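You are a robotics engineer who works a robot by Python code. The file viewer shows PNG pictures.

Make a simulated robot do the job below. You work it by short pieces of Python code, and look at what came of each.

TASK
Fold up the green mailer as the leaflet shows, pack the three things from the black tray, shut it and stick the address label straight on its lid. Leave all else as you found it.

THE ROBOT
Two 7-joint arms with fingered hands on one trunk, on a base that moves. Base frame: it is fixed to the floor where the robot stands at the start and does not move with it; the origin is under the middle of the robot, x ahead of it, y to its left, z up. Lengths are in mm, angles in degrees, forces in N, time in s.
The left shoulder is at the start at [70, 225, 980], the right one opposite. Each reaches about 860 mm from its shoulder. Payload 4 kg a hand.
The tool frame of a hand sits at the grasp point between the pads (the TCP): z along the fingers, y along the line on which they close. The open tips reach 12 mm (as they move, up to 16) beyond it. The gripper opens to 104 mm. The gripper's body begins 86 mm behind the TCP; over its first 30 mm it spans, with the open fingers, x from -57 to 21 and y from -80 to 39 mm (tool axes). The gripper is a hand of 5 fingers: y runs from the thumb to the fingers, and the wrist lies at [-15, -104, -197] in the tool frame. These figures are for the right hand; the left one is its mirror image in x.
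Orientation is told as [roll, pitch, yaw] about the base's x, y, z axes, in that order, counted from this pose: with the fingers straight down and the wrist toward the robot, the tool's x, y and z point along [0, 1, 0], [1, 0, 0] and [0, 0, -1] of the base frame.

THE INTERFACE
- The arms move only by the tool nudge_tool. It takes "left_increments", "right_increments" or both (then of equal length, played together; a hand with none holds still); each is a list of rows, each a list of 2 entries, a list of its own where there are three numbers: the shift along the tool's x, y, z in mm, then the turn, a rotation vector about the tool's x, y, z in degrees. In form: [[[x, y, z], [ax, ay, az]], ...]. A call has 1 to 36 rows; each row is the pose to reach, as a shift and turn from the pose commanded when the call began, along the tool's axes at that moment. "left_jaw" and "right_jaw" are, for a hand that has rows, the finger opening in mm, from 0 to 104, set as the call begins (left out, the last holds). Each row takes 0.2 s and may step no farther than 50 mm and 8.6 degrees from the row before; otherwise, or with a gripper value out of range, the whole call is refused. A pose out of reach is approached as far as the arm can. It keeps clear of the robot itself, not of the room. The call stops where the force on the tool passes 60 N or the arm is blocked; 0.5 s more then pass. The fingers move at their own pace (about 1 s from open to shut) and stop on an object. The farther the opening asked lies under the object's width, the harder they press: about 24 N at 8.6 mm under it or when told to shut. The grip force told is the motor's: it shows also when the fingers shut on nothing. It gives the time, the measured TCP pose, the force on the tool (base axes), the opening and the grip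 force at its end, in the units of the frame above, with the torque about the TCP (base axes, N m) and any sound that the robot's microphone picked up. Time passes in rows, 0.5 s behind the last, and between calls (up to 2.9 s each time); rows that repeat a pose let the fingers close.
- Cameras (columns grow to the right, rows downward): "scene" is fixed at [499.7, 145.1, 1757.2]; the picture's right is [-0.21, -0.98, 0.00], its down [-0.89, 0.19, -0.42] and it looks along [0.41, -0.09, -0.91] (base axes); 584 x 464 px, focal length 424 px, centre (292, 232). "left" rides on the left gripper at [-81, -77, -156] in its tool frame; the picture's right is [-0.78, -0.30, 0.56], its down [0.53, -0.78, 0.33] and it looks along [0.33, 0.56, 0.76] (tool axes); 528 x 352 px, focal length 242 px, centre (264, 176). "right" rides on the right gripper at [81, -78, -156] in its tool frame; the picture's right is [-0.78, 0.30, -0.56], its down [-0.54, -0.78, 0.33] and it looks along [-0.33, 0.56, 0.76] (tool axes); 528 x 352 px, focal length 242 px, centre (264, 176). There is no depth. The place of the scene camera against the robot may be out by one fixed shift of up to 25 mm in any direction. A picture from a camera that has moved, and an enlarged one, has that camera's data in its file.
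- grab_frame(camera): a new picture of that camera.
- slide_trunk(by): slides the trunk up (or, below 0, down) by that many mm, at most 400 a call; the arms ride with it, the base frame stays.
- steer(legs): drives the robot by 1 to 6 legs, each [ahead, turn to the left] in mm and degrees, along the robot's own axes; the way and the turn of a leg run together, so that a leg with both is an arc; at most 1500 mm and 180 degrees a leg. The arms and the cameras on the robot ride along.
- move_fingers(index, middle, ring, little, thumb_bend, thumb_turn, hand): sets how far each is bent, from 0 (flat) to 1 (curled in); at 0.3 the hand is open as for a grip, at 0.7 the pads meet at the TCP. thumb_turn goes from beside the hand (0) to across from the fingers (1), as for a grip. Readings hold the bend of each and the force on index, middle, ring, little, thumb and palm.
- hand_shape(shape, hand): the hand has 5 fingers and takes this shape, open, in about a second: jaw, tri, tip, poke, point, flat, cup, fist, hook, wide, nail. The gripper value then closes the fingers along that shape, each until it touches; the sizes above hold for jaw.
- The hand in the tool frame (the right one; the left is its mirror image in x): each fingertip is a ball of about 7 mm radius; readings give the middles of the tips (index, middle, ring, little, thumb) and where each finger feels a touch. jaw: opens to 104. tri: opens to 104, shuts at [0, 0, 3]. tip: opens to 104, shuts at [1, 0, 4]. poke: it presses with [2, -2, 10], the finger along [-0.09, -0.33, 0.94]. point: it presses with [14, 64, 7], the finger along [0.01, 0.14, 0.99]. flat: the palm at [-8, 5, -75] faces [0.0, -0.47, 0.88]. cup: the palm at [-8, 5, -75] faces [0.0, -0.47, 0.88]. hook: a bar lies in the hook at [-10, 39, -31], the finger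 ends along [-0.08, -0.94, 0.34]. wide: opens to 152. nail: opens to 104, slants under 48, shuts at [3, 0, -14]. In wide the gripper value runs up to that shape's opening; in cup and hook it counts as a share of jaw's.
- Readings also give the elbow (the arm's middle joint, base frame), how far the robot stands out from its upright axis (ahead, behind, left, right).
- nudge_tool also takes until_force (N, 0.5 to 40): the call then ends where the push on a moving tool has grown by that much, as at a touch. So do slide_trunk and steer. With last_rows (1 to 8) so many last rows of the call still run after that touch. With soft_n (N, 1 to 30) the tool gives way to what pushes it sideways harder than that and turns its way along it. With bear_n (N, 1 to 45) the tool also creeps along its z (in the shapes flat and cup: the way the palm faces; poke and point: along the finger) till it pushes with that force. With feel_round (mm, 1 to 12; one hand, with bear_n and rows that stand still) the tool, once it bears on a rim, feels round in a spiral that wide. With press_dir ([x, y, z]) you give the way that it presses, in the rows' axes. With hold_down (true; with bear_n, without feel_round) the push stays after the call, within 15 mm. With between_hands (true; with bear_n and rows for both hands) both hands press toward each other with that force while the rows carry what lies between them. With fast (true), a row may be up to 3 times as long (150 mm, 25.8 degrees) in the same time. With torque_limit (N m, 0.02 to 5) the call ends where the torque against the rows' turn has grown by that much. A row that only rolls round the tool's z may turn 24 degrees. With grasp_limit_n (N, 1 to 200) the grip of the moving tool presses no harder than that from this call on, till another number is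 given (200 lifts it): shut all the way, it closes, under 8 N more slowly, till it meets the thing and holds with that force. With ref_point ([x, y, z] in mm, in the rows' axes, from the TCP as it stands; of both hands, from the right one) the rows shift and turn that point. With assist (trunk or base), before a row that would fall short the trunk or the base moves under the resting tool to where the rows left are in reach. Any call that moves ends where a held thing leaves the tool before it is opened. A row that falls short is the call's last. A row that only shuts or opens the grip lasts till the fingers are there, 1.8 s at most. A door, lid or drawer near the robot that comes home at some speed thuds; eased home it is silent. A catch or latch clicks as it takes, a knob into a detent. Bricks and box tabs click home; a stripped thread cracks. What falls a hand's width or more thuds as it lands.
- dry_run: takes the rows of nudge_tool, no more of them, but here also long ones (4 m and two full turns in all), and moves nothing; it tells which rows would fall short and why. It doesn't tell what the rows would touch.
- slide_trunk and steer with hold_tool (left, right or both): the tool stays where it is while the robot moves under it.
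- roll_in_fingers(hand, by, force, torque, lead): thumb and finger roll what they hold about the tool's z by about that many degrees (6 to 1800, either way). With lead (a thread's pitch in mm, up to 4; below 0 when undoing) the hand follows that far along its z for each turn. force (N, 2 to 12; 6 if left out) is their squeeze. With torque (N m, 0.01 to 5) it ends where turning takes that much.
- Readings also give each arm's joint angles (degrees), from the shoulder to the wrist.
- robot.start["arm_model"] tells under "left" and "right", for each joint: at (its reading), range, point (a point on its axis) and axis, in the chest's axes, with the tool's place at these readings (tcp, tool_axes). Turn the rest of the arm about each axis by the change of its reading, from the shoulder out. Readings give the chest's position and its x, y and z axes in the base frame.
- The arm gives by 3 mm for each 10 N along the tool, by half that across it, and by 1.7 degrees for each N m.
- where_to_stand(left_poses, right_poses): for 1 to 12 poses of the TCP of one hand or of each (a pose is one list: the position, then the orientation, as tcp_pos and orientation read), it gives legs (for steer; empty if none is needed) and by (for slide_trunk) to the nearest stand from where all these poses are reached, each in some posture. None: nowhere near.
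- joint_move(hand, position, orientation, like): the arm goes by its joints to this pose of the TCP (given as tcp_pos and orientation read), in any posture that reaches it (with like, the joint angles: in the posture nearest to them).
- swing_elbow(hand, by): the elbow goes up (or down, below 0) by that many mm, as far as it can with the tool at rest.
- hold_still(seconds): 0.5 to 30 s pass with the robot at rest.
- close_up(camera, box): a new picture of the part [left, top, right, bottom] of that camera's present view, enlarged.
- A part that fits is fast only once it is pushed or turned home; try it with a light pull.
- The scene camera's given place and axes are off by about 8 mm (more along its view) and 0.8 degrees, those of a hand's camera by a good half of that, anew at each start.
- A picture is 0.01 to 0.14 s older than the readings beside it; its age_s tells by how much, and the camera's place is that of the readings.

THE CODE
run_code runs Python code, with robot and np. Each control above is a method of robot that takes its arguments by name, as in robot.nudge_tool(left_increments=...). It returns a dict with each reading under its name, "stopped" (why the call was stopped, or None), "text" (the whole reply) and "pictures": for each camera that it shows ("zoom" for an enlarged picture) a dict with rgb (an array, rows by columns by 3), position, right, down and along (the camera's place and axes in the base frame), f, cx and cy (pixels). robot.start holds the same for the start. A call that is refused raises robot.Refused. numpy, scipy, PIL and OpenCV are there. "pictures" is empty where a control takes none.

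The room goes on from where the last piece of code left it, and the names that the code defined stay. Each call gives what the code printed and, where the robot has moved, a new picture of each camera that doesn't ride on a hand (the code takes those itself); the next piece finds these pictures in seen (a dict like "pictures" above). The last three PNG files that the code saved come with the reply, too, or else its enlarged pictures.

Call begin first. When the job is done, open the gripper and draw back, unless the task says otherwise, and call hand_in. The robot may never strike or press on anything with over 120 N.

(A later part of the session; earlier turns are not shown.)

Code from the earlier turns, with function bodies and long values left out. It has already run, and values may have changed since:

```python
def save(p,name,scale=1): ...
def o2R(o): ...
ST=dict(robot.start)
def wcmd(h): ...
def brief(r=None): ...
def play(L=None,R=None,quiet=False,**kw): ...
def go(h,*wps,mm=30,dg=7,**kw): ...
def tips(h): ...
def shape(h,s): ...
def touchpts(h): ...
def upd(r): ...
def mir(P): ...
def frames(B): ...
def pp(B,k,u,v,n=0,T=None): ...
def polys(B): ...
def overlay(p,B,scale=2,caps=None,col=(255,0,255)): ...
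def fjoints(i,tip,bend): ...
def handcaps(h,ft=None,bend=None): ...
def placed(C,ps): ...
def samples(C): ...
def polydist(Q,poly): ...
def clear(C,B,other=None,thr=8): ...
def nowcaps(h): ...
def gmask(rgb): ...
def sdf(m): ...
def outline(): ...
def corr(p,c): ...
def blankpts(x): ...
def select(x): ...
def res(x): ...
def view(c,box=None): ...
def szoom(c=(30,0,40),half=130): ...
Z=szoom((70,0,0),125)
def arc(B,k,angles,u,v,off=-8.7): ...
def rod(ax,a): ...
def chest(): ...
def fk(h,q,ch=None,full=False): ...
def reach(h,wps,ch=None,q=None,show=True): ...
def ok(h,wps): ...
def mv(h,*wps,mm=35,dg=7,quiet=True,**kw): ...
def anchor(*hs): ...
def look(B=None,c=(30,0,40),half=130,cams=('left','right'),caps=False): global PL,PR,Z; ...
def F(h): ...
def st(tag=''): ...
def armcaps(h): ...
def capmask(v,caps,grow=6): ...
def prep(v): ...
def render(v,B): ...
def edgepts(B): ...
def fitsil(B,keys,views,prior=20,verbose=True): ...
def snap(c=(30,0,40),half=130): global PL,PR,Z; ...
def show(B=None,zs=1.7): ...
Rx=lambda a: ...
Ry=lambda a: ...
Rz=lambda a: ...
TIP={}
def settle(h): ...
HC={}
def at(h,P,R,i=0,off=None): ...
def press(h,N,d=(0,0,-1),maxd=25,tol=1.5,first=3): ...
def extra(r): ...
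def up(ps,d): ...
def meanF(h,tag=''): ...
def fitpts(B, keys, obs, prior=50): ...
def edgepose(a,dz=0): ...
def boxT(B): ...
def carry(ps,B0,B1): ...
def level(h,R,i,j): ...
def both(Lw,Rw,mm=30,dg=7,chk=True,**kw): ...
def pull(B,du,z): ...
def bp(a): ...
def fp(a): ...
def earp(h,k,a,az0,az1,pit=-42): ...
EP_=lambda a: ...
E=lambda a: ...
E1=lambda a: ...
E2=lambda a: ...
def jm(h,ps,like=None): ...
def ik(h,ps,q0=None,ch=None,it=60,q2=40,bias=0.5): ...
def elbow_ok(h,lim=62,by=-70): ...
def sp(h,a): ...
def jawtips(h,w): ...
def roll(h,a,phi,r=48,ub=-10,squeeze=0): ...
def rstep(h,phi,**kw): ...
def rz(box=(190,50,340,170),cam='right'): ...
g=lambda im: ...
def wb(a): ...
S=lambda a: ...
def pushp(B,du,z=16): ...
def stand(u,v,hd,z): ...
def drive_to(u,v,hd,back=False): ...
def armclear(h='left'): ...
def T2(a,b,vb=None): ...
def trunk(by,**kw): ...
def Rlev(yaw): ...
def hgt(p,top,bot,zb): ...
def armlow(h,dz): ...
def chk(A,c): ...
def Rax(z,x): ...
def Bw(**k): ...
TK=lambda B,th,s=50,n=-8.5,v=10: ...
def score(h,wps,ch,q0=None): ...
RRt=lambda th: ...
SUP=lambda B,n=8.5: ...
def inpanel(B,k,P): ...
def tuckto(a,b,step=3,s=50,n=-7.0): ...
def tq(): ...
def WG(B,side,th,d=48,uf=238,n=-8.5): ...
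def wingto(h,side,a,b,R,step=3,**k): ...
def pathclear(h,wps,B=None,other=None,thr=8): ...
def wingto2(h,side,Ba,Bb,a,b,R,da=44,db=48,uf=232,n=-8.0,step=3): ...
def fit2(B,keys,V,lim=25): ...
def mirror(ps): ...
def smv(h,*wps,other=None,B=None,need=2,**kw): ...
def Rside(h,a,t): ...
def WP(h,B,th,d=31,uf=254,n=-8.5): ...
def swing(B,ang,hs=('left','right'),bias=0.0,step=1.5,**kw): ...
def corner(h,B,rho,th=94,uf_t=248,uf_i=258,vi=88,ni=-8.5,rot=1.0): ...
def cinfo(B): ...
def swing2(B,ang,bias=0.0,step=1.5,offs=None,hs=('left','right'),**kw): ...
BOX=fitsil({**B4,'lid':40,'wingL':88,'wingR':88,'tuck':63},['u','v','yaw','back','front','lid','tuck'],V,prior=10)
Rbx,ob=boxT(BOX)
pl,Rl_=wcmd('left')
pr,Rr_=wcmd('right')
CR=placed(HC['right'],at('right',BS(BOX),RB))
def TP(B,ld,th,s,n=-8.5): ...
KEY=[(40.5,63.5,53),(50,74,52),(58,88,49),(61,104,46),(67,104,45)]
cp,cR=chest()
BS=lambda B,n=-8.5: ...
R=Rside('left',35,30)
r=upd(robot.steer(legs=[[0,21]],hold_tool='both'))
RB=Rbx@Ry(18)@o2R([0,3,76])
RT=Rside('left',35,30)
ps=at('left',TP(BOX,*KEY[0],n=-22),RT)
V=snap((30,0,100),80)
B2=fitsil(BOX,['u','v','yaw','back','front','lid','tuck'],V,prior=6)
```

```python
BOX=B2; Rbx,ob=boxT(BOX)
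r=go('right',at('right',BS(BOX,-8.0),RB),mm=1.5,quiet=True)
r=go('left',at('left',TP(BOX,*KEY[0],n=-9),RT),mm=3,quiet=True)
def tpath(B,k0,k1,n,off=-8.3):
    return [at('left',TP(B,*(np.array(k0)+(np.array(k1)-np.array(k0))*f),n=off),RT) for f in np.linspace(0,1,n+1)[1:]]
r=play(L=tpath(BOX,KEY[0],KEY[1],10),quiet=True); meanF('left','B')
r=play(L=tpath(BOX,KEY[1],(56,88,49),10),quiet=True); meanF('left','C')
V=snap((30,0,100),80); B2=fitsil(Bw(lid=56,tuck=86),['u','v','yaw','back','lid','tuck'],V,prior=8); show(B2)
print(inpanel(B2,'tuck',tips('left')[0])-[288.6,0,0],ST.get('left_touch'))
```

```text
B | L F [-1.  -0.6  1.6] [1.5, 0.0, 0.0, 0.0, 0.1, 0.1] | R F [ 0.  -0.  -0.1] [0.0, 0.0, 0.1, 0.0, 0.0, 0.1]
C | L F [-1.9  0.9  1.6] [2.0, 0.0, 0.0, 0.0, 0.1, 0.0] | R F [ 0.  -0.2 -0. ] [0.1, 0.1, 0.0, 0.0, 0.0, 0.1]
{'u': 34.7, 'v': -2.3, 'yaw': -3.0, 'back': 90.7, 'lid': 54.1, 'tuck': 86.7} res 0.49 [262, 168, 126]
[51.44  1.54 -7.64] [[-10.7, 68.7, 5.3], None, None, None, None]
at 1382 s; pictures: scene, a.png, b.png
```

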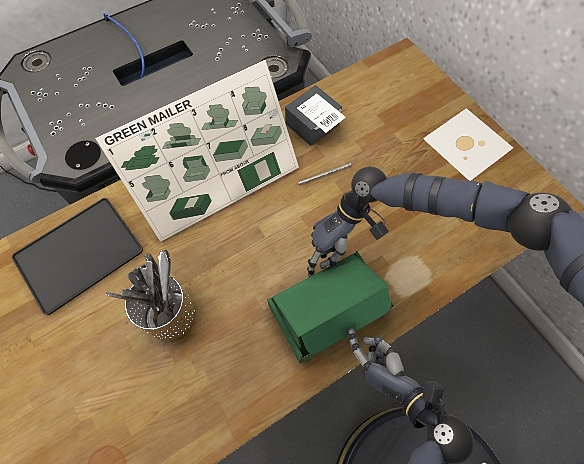

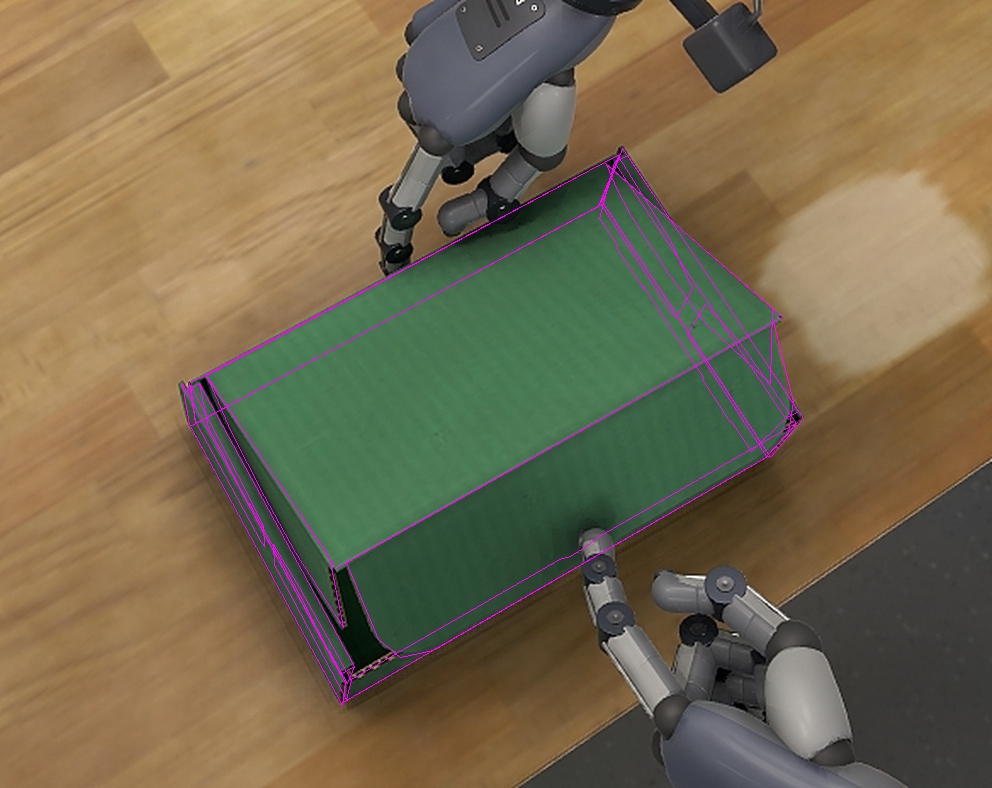

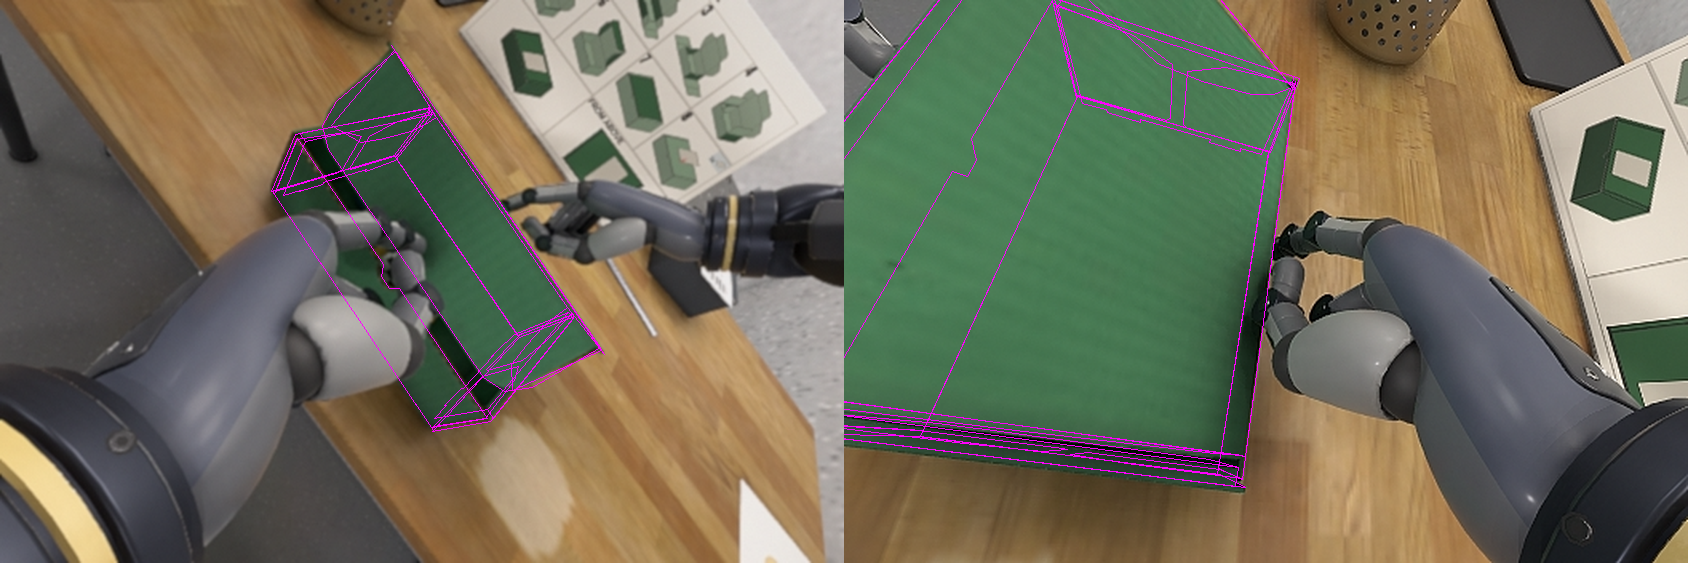

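```python
Bc={**B2}
pl,_=wcmd('left'); cur=pl+RT@TIP['left'][0]; dl=cur-TP(Bc,B2['lid'],B2['tuck'],51.4,n=-8.3); print('offset',dl)
def tpath2(B,k0,k1,n,dl):
    return [at('left',TP(B,*(np.array(k0)+(np.array(k1)-np.array(k0))*f),n=-8.3)+dl,RT) for f in np.linspace(0,1,n+1)[1:]]
r=play(L=tpath2(Bc,(B2['lid'],B2['tuck'],51.4),(60,105,48.5),12,dl),quiet=True); st('D')
V=snap((30,0,100),70); B3=fitsil({**B2,'lid':59,'tuck':103},['u','v','yaw','back','lid','tuck'],V,prior=8); show(B3); save(Z,'c.png',1.7)
print(inpanel(B3,'tuck',tips('left')[0])-[288.6,0,0],ST.get('left_touch'))
def tipinfo(B):
    R_,o_=boxT(B); print('tuck tip outer (box)',np.round(R_.T@(pp(B,'tuck',353.6,0,-1.5)-o_),1),'front inner top',np.round(R_.T@(pp(B,'front',-144.8,0,1.5)-o_),1))
tipinfo(B3)
```

```text
offset [ 1.53  0.31 -2.72]
D | L F [-2.5 -0.3  0.3] [1.9, 0.1, 0.1, 0.0, 0.1, 0.0] | R F [ 1.2 -0.8  0.2] [1.5, 0.1, 0.0, 0.0, 0.1, 0.0]
{'u': 36.4, 'v': -2.1, 'yaw': -3.5, 'back': 90.8, 'lid': 59.1, 'tuck': 103.3} res 0.61 [238, 236, 129]
[53.49  0.88 -7.44] [[-17.8, 69.0, 4.7], None, None, None, None]
tuck tip outer (box) [-71.8  -0.   82.7] front inner top [-73.5  -0.   72.4]
at 1385 s; pictures: scene, a.png, b.png, c.png
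```

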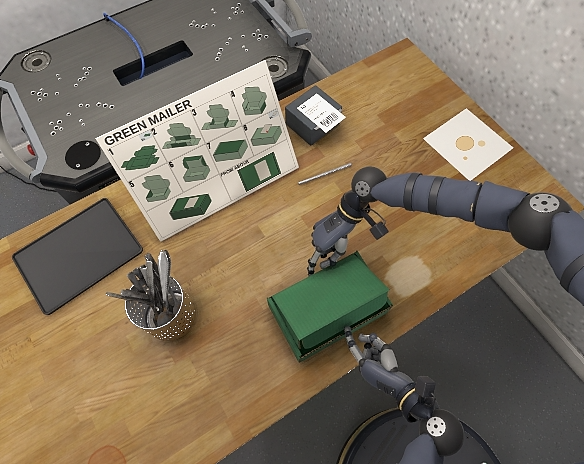

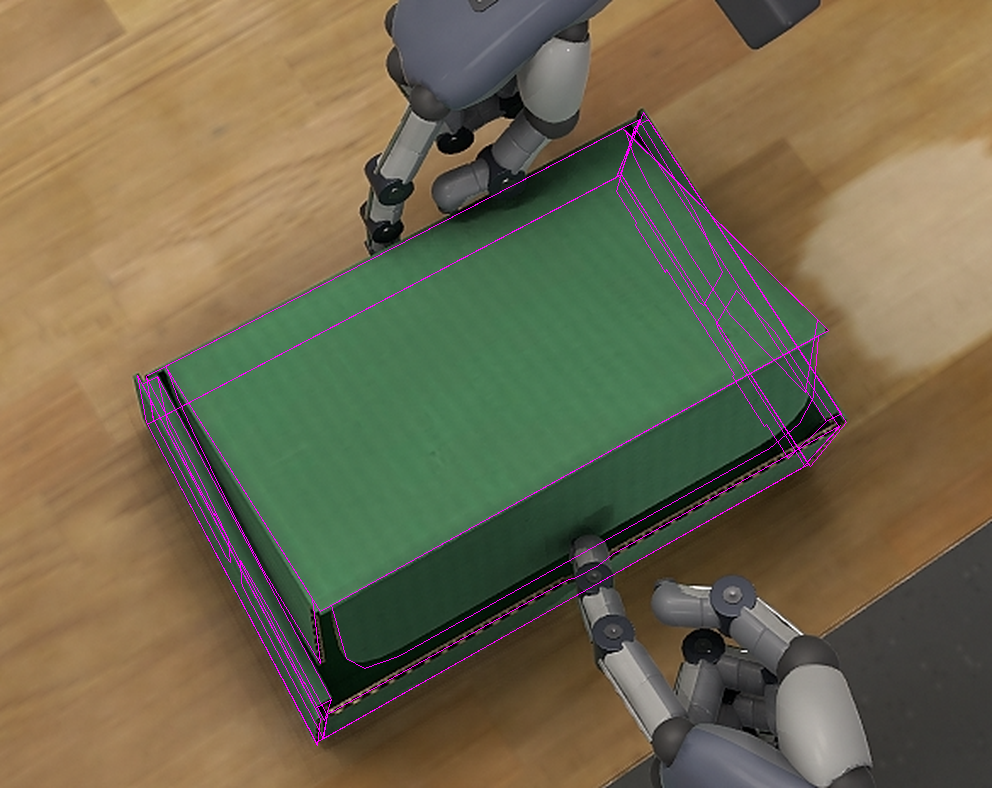

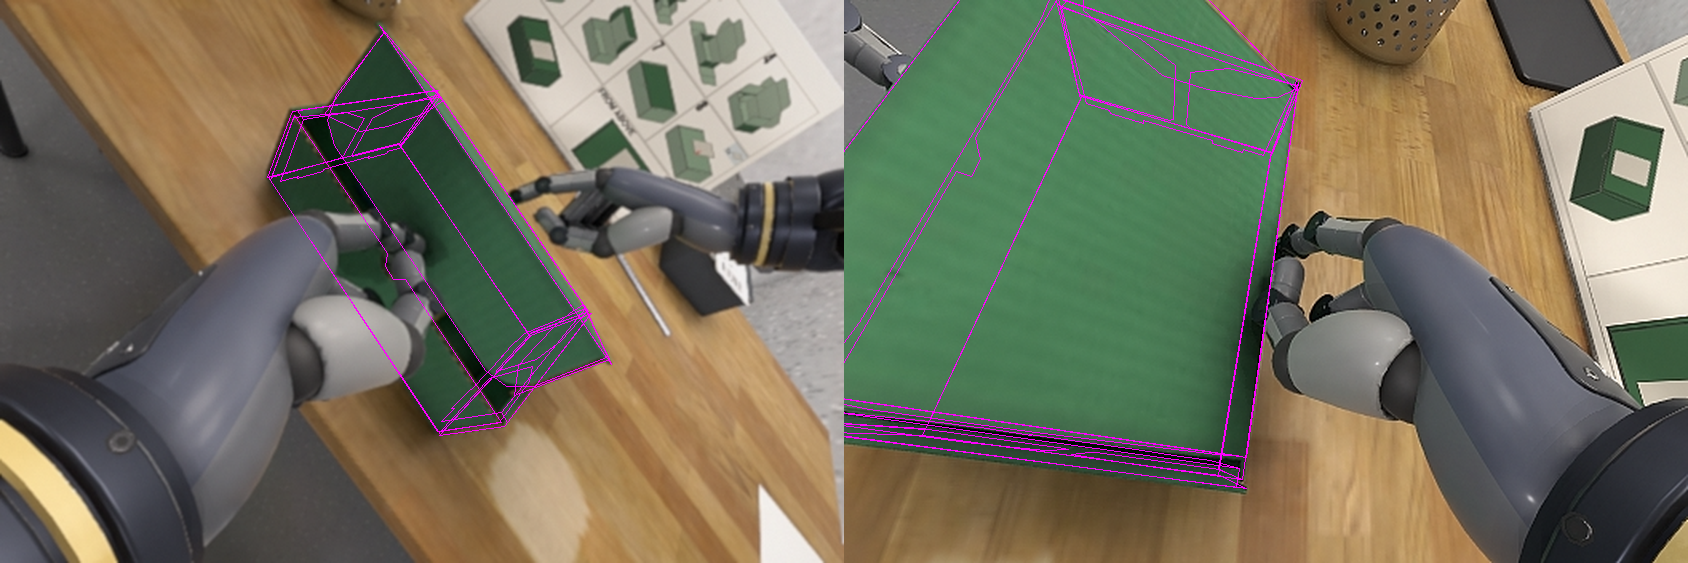

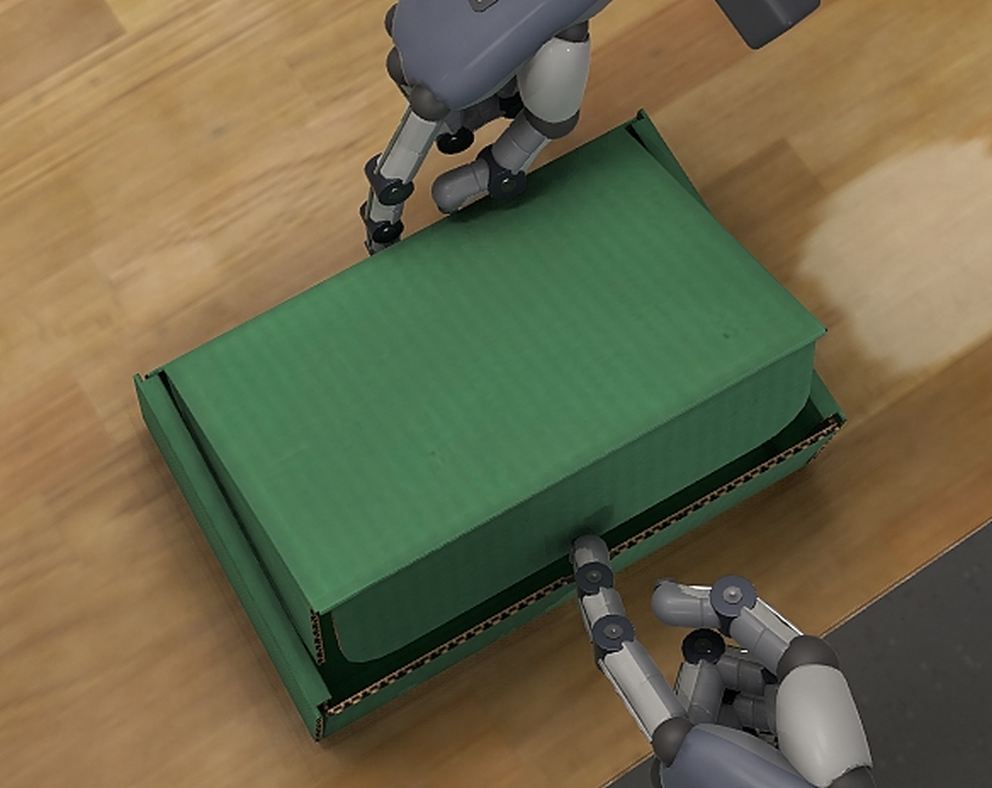

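```python
r=swing(B3,3.0,hs=('left',),step=0.6); st('E')
V=snap((30,0,100),70); B4=fitsil({**B3,'lid':61,'tuck':105},['u','v','yaw','back','lid'],V,prior=8); show(B4)
print(inpanel(B4,'tuck',tips('left')[0])-[288.6,0,0],ST.get('left_touch')); tipinfo(B4)
```

```text
E | L F [-1.2 -0.2  2.2] [2.6, 0.0, 0.0, 0.0, 0.0, 0.0] | R F [ 1.2 -0.4  1.3] [1.5, 0.0, 0.0, 0.0, 0.0, 0.0]
{'u': 36.3, 'v': -2.0, 'yaw': -3.4, 'back': 90.9, 'lid': 59.4} res 0.9 [236, 247, 135]
[60.47 -0.17 -7.52] [[-19.4, 68.6, 4.7], None, None, None, None]
tuck tip outer (box) [-70.1   0.   81.1] front inner top [-73.5  -0.   72.4]
at 1386 s; pictures: scene, a.png, b.png
```

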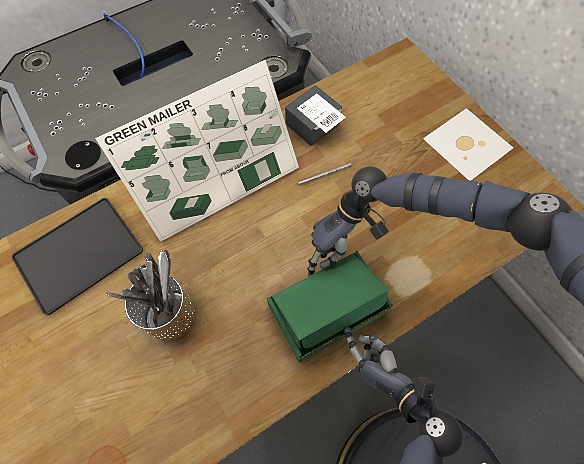

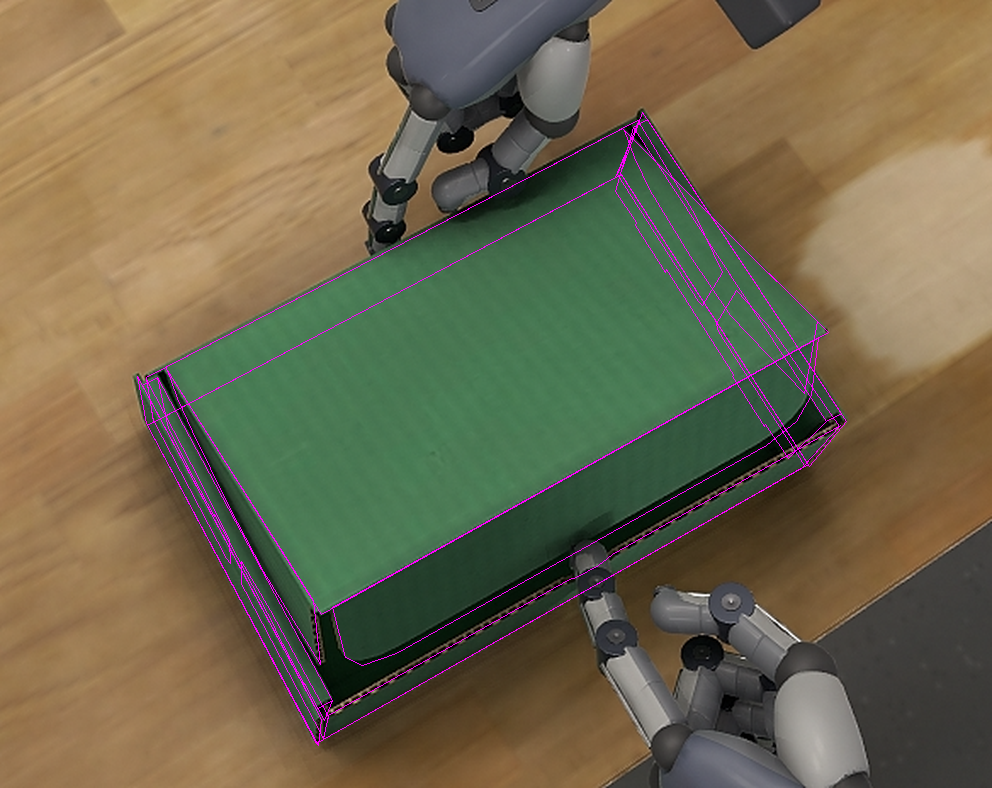

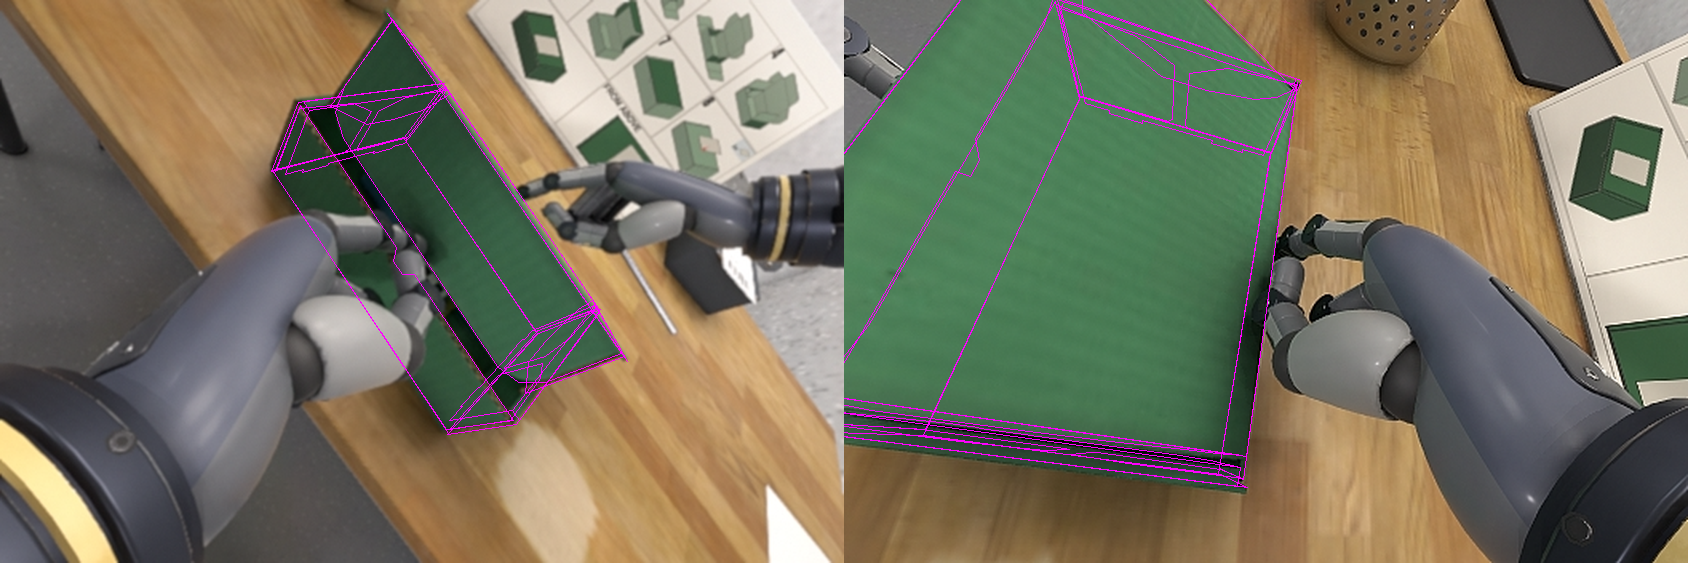

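```python
meanF('left','now'); print(ST.get('left_touch'),ST['left_fingertips'][0],ST.get('right_touch'))
save(view('left',[170,50,370,270]),'a.png',1.6); save(szoom((-30,0,90),38),'b.png',1.6)
```

```text
now | L F [-1.8  0.6  1.2] [1.8, 0.1, 0.0, 0.0, 0.0, 0.0] | R F [ 1.3 -0.2  0.2] [1.7, 0.0, 0.0, 0.0, 0.0, 0.0]
[[-17.6, 68.0, 5.4], None, None, None, None] [-12.7, 62.1, -0.2] [[19.4, 61.1, 1.5], None, None, None, None]
at 1387 s; pictures: scene, a.png, b.png
```

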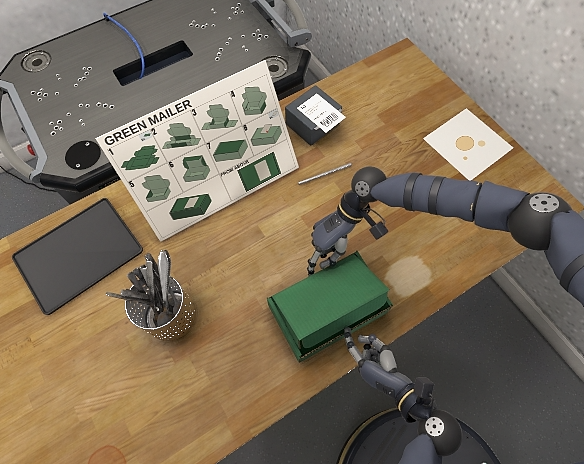

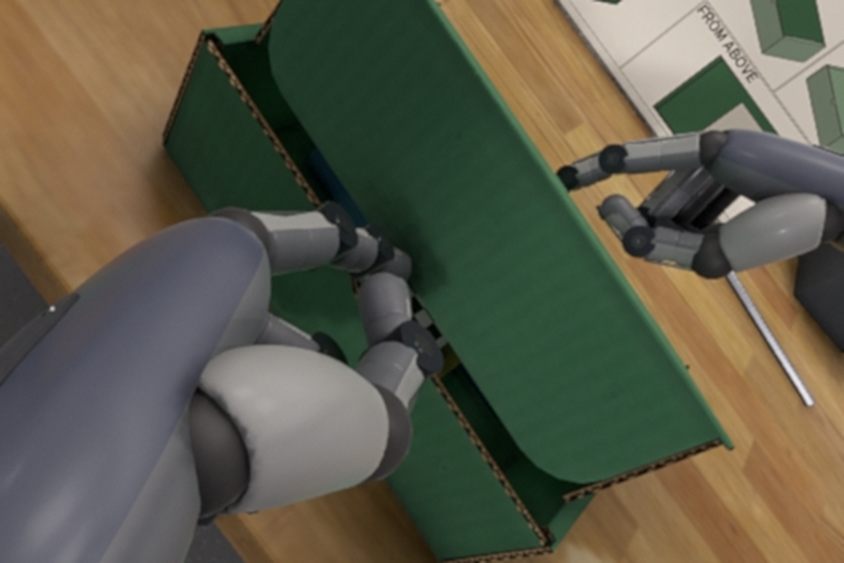

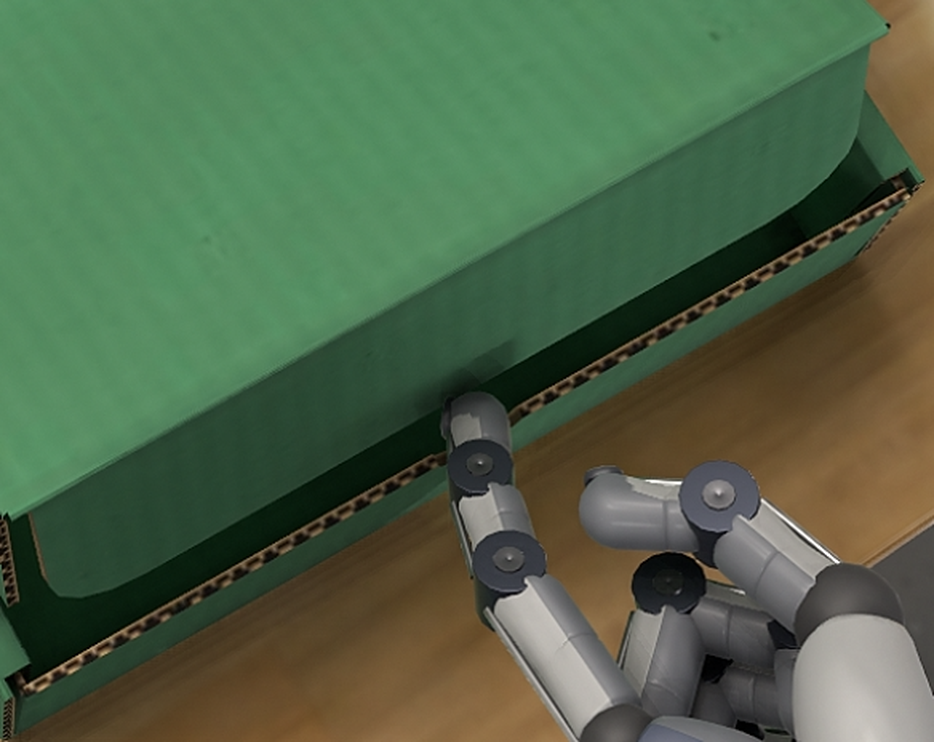

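```python
Bc={**B4,'tuck':107}
pl,_=wcmd('left'); cur=pl+RT@TIP['left'][0]; dl=cur-TP(Bc,Bc['lid'],107,60.5,n=-10); print(dl)
TPn=lambda B,ld,th,s:at('left',TP(B,ld,th,s,n=-10)+dl,RT)
r=go('left',TPn(Bc,59.4,100,54),TPn(Bc,58,91,44),mm=2.5,quiet=True); meanF('left','eased')
V=snap((30,0,100),70); B5=fitsil({**B4,'lid':56,'tuck':92},['u','v','yaw','back','lid','tuck'],V,prior=8)
LP=lambda B,ld,n=-8.5,h=62:pp({**B,'lid':ld},'lid',144.8+h,0,n)
pr,_=wcmd('right')
wr=[(pr+[6,0,0],RB),(pr+[8,0,45],RB),at('right',LP(B5,B5['lid'],-20),RB),at('right',LP(B5,B5['lid'],-10),RB)]
print(clear(placed(HC['right'],at('right',LP(B5,68),RB)),{**B5,'lid':68},nowcaps('left'),thr=12))
smv('right',*wr,B=B5,mm=10,need=-2); meanF('right','on lid')
V=snap((30,0,100),70); B5=fitsil(B5,['u','v','yaw','back','lid','tuck'],V,prior=8); show(B5)
print(inpanel(B5,'tuck',tips('left')[0])-[288.6,0,0],inpanel(B5,'lid',tips('right')[0])-[144.8,0,0]); tipinfo(B5)
```

```text
[ 1.69 -0.6   0.64]
eased | L F [-1.5 -0.1  0.4] [1.0, 0.0, 0.0, 0.0, 0.0, 0.0] | R F [1.4 0.5 0. ] [1.3, 0.1, 0.0, 0.0, 0.0, 0.1]
{'u': 36.4, 'v': -1.9, 'yaw': -3.4, 'back': 90.5, 'lid': 50.5, 'tuck': 97.5} res 0.58 [236, 148, 123]
[('lid', 'idx3', 0.0)]
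right path [(1.5, 'lid', 'idx3'), (3.9, 'back', 'idx3')]
on lid | L F [-0.6 -0.1  0.6] [1.3, 0.1, 0.0, 0.1, 0.1, 0.0] | R F [-0.2 -0.1  0. ] [0.1, 0.0, 0.1, 0.0, 0.1, 0.0]
{'u': 36.4, 'v': -1.9, 'yaw': -3.4, 'back': 90.0, 'lid': 51.2, 'tuck': 97.5} res 0.35 [224, 154, 151]
[ 62.62   0.41 -10.58] [60.48 -1.48 -9.89]
tuck tip outer (box) [-73.3  -0.  107.7] front inner top [-73.5  -0.   72.4]
at 1394 s; pictures: scene, a.png, b.png
```

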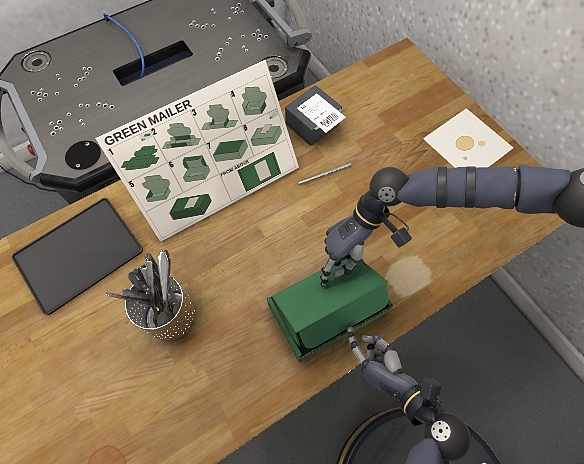

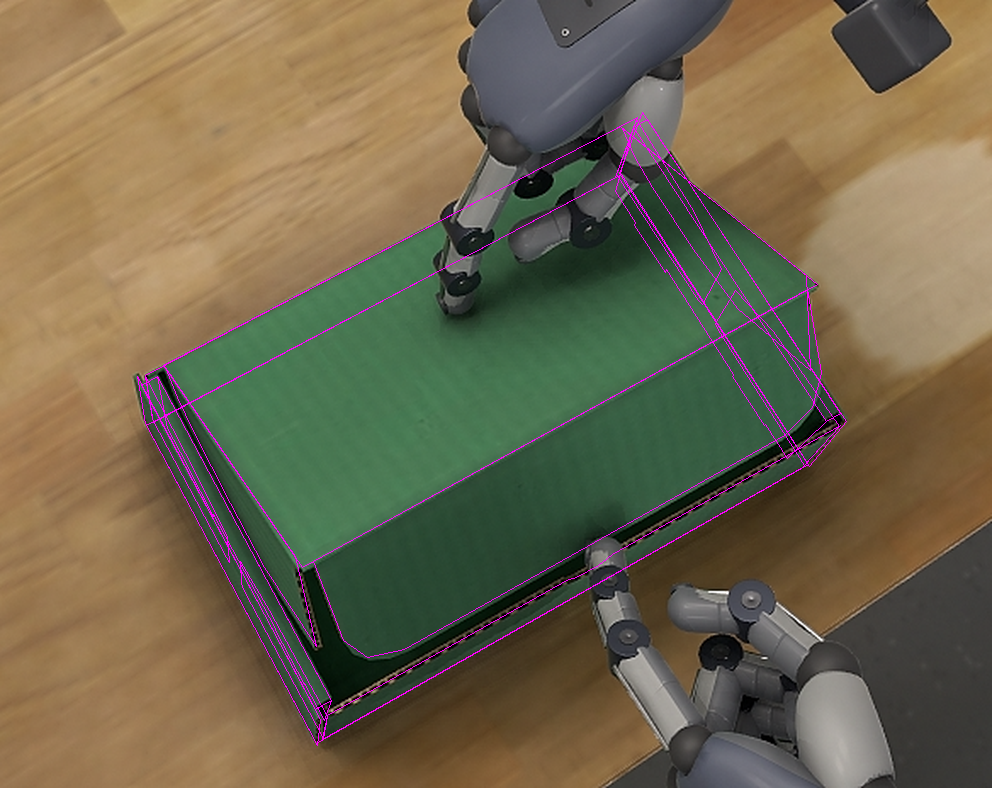

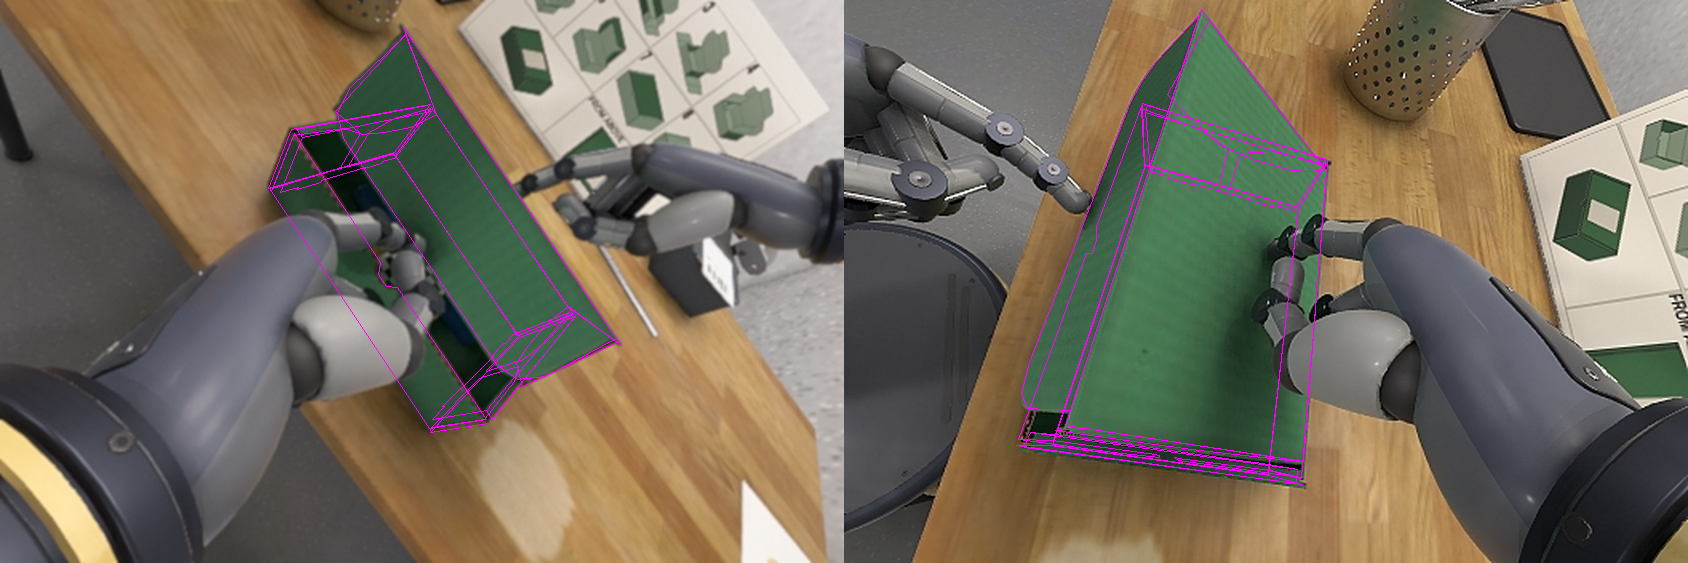

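```python
Bc=B5; pl,_=wcmd('left'); cur=pl+RT@TIP['left'][0]; dl=cur-TP(Bc,Bc['lid'],97.5,62.6,n=-10)
for th in(92,86,80,72,62):
    r=go('left',TPn(Bc,Bc['lid'],th,58),mm=3,quiet=True); meanF('left',th)
V=snap((30,0,100),70); B6=fitsil({**B5,'tuck':82},['u','v','yaw','back','lid','tuck'],V,prior=8); show(B6)
upd(robot.hold_still(seconds=20))
V=snap((30,0,100),70); B6=fitsil(B6,['u','v','yaw','back','lid','tuck'],V,prior=8); st()
```

```text
92 | L F [-0.5  0.4  0.5] [1.3, 0.0, 0.1, 0.1, 0.0, 0.1] | R F [-0.1  0.4  0.3] [0.1, 0.0, 0.0, 0.0, 0.1, 0.1]
86 | L F [-0.5 -0.5  0.6] [1.1, 0.0, 0.1, 0.0, 0.0, 0.0] | R F [-0.  -0.2 -0.3] [0.0, 0.0, 0.0, 0.0, 0.0, 0.1]
80 | L F [0.1 0.2 0.3] [0.1, 0.0, 0.0, 0.1, 0.0, 0.1] | R F [-0. -0.  0.] [0.1, 0.1, 0.0, 0.1, 0.0, 0.1]
72 | L F [-0.2  0.3 -0.1] [0.0, 0.0, 0.1, 0.1, 0.0, 0.0] | R F [-0.1 -0.2 -0.2] [0.0, 0.1, 0.0, 0.1, 0.1, 0.0]
62 | L F [-0.2 -0.1 -0.3] [0.0, 0.0, 0.1, 0.0, 0.0, 0.0] | R F [-0.  -0.2  0.3] [0.0, 0.1, 0.1, 0.0, 0.1, 0.0]
{'u': 36.0, 'v': -1.9, 'yaw': -3.5, 'back': 89.8, 'lid': 50.5, 'tuck': 80.9} res 0.34 [230, 148, 141]
{'u': 36.3, 'v': -1.8, 'yaw': -3.4, 'back': 90.0, 'lid': 49.9, 'tuck': 80.8} res 0.33 [219, 143, 157]
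 | L F [-0.  0. -0.] [0.0, 0.0, 0.0, 0.1, 0.1, 0.1] | R F [0.1 0.  0.1] [0.3, 0.0, 0.1, 0.0, 0.0, 0.2]
at 1424 s; pictures: scene, a.png, b.png
```

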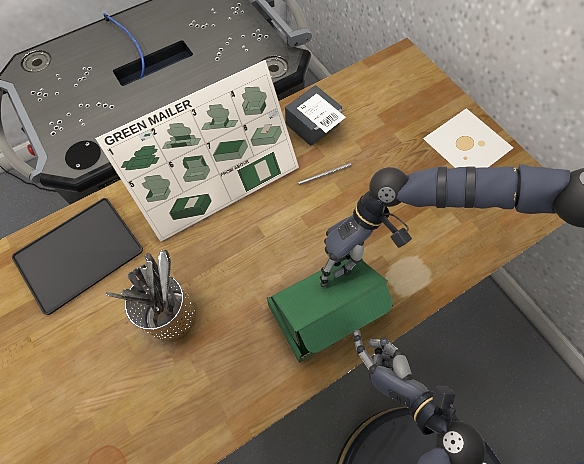

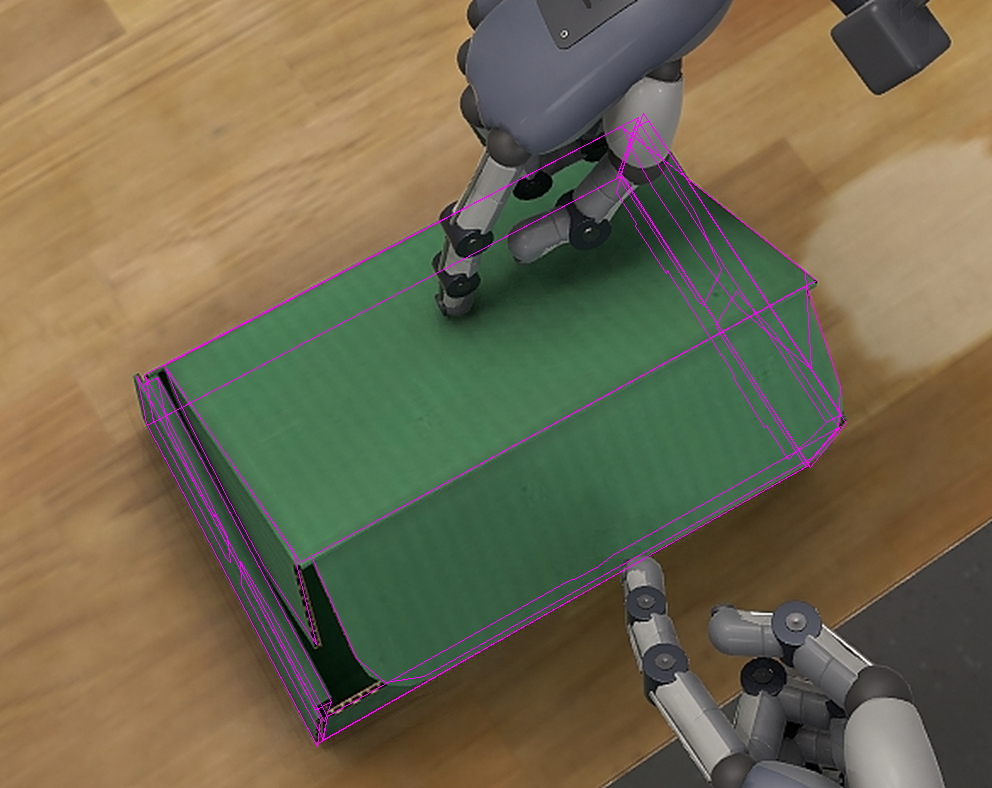

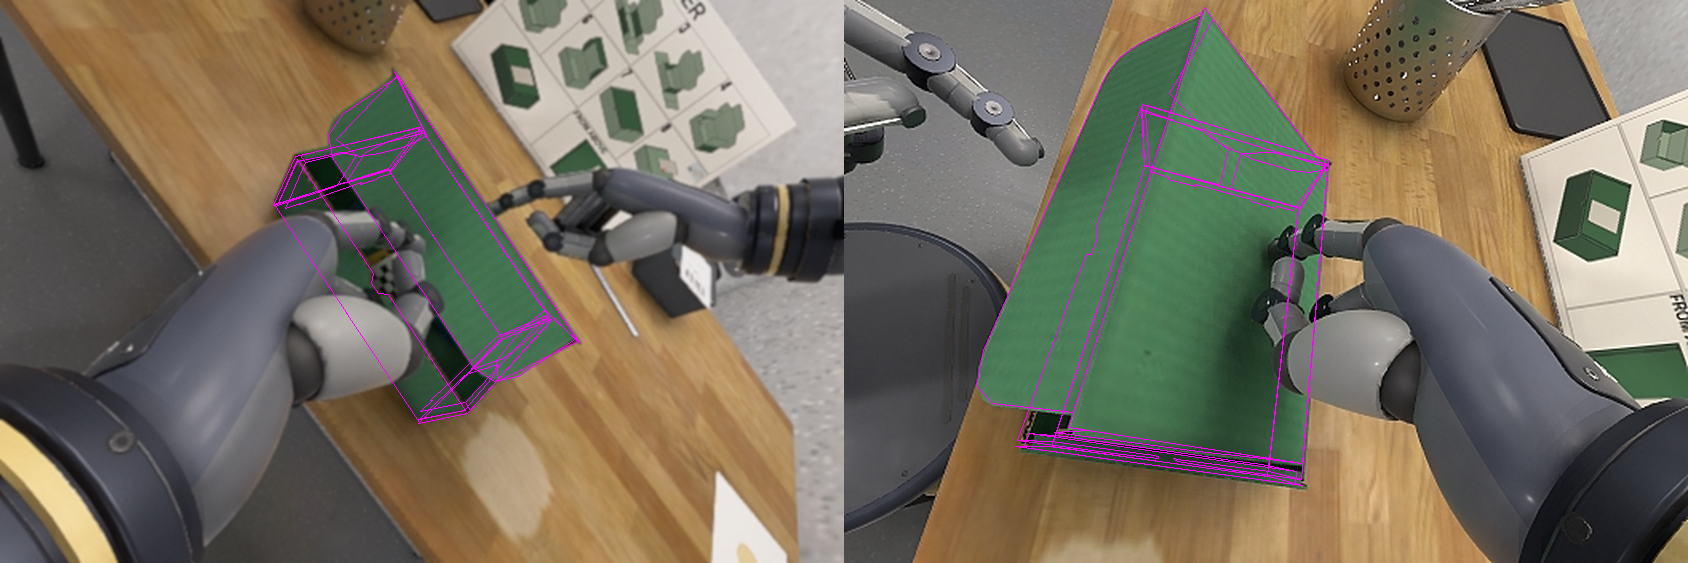

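```python
BOX=B6; Rbx,ob=boxT(BOX)
RU=Rside('left',35,2)
tipE=pp(BOX,'tuck',353.6,0); print(Rbx.T@(tipE-ob))
w0=[at('left',ob+Rbx@[-125,0,125],Rside('left',35,15)),at('left',ob+Rbx@[-105,0,104],RU),at('left',ob+Rbx@[-73,0,104],RU)]
def UP(th): return at('left',pp({**BOX,'tuck':th},'tuck',288.6+56,0,9),RU)
for th in(81,60,45): print(th,np.round(Rbx.T@(UP(th)[0]+RU@TIP['left'][0]-ob)),clear(placed(HC['left'],UP(th)),Bw(tuck=th),nowcaps('right'),thr=10))
print(score('left',w0+[UP(45)],chest(),ST['left_joint angles']))
smv('left',*w0,mm=10)
for th in(80,70,60,50):
    r=go('left',UP(th),mm=3,quiet=True); meanF('left',th)
V=snap((30,0,100),70); B2=fitsil(Bw(tuck=55,lid=48),['u','v','yaw','back','lid','tuck'],V,prior=8); show(B2)
```

```text
[-85.42   0.   122.64]
81 [-73.   0. 122.] [('tuck', 'idx3', -7.7)]
60 [-86.  -0. 138.] [('tuck', 'idx3', -3.5)]
45 [-91.   0. 151.] [('tuck', 'idx3', -0.5)]
[(0, 35, 2, 12), (0, 32, 2, 9), (0, 29, 2, 6), (0, 33, 2, 10)]
left path [(9.0, 'tuck', 'idx2'), (10.1, 'tuck', 'idx3')]
80 | L F [-0.2  0.1 -0.4] [0.5, 0.0, 0.0, 0.1, 0.0, 0.1] | R F [1.6 0.1 1.2] [2.3, 0.0, 0.1, 0.0, 0.0, 0.1]
70 | L F [-0.1 -0.3 -0.7] [0.5, 0.0, 0.0, 0.0, 0.0, 0.0] | R F [ 1.9 -0.7  1.9] [2.3, 0.1, 0.0, 0.0, 0.1, 0.0]
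60 | L F [ 0.3  0.3 -0.5] [0.6, 0.0, 0.0, 0.0, 0.0, 0.0] | R F [ 1.6 -0.7  1.7] [2.4, 0.0, 0.1, 0.0, 0.0, 0.0]
50 | L F [ 0.2 -0.5 -0.8] [0.7, 0.0, 0.0, 0.0, 0.0, 0.0] | R F [ 1.2 -0.2  1.7] [2.4, 0.1, 0.1, 0.0, 0.0, 0.1]
{'u': 36.1, 'v': -1.8, 'yaw': -3.4, 'back': 90.0, 'lid': 48.6, 'tuck': 55.2} res 0.42 [185, 169, 146]
at 1435 s; pictures: scene, a.png, b.png
```

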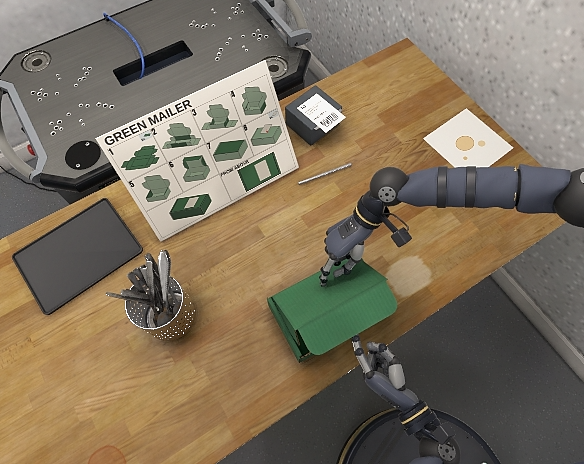

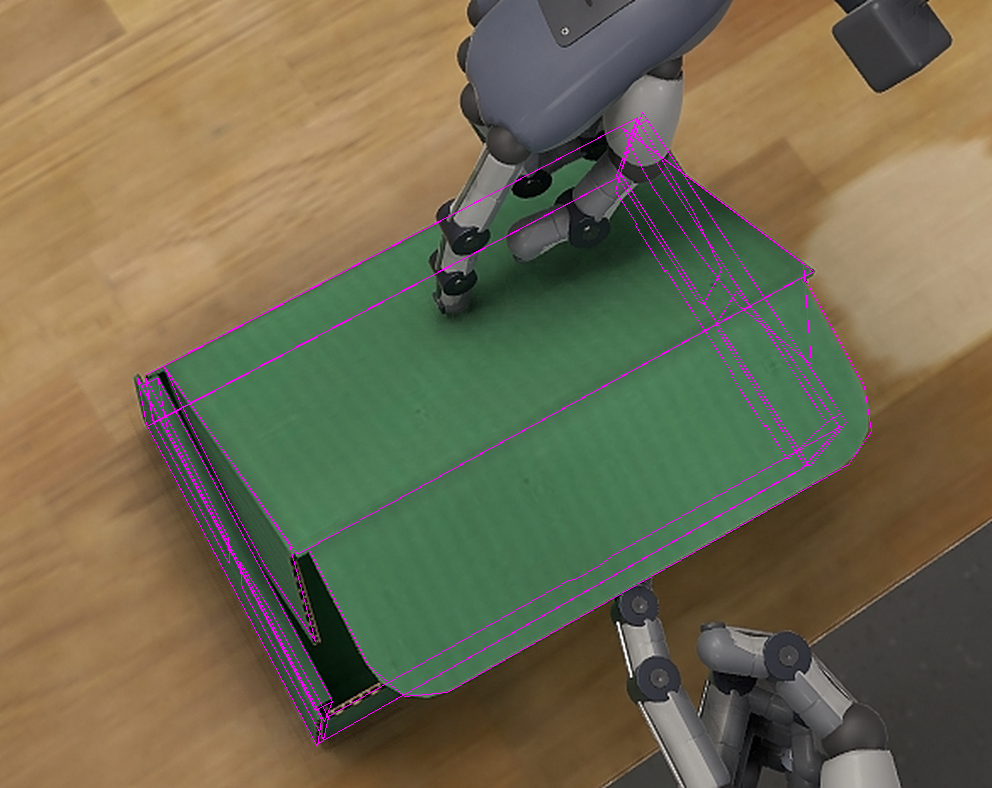

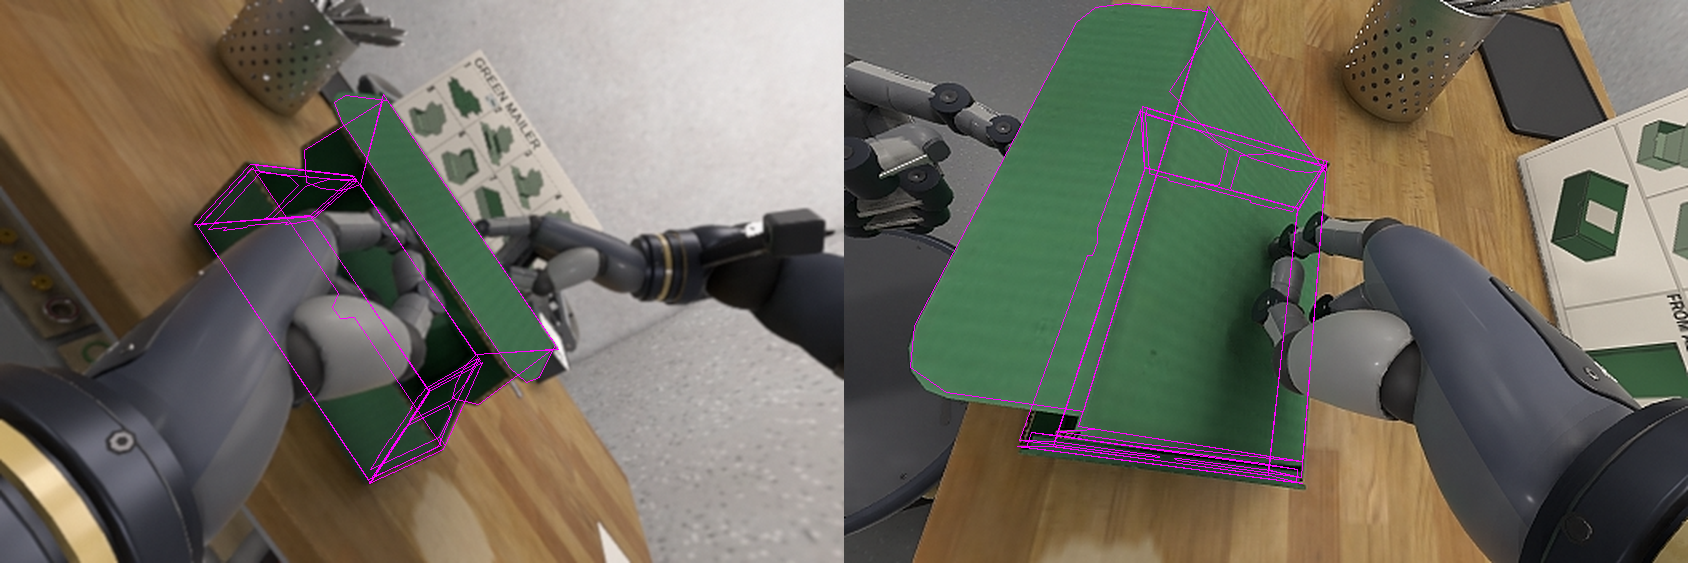

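```python
pl,_=wcmd('left')
r=mv('left',(pl+[0,0,-15],RU),(pl+[-50,0,-15],RU),mm=6)
V=snap((30,0,100),70); BOX=fitsil({**B2,'tuck':60},['u','v','yaw','back','lid','tuck'],V,prior=8); Rbx,ob=boxT(BOX); st()
settle('left');settle('right'); RT=Rside('left',25,30)
ps=at('left',TP(BOX,BOX['lid'],BOX['tuck'],45,n=-16),RT)
smv('left',(ps[0]+[-50,0,10],RT),ps,mm=12); show(BOX); print(inpanel(BOX,'lid',tips('right')[0])-[144.8,0,0])
```

```text
{'u': 36.3, 'v': -1.9, 'yaw': -3.4, 'back': 90.3, 'lid': 49.0, 'tuck': 66.9} res 0.59 [192, 157, 160]
 | L F [-0.   0.8 -1. ] [0.0, 0.0, 0.0, 0.0, 0.0, 0.1] | R F [1.1 1.1 2. ] [2.1, 0.0, 0.0, 0.0, 0.0, 0.0]
left path [(7.5, 'tuck', 'idx3')]
[60.56 -0.28 -7.68]
at 1442 s; pictures: scene, a.png, b.png
```

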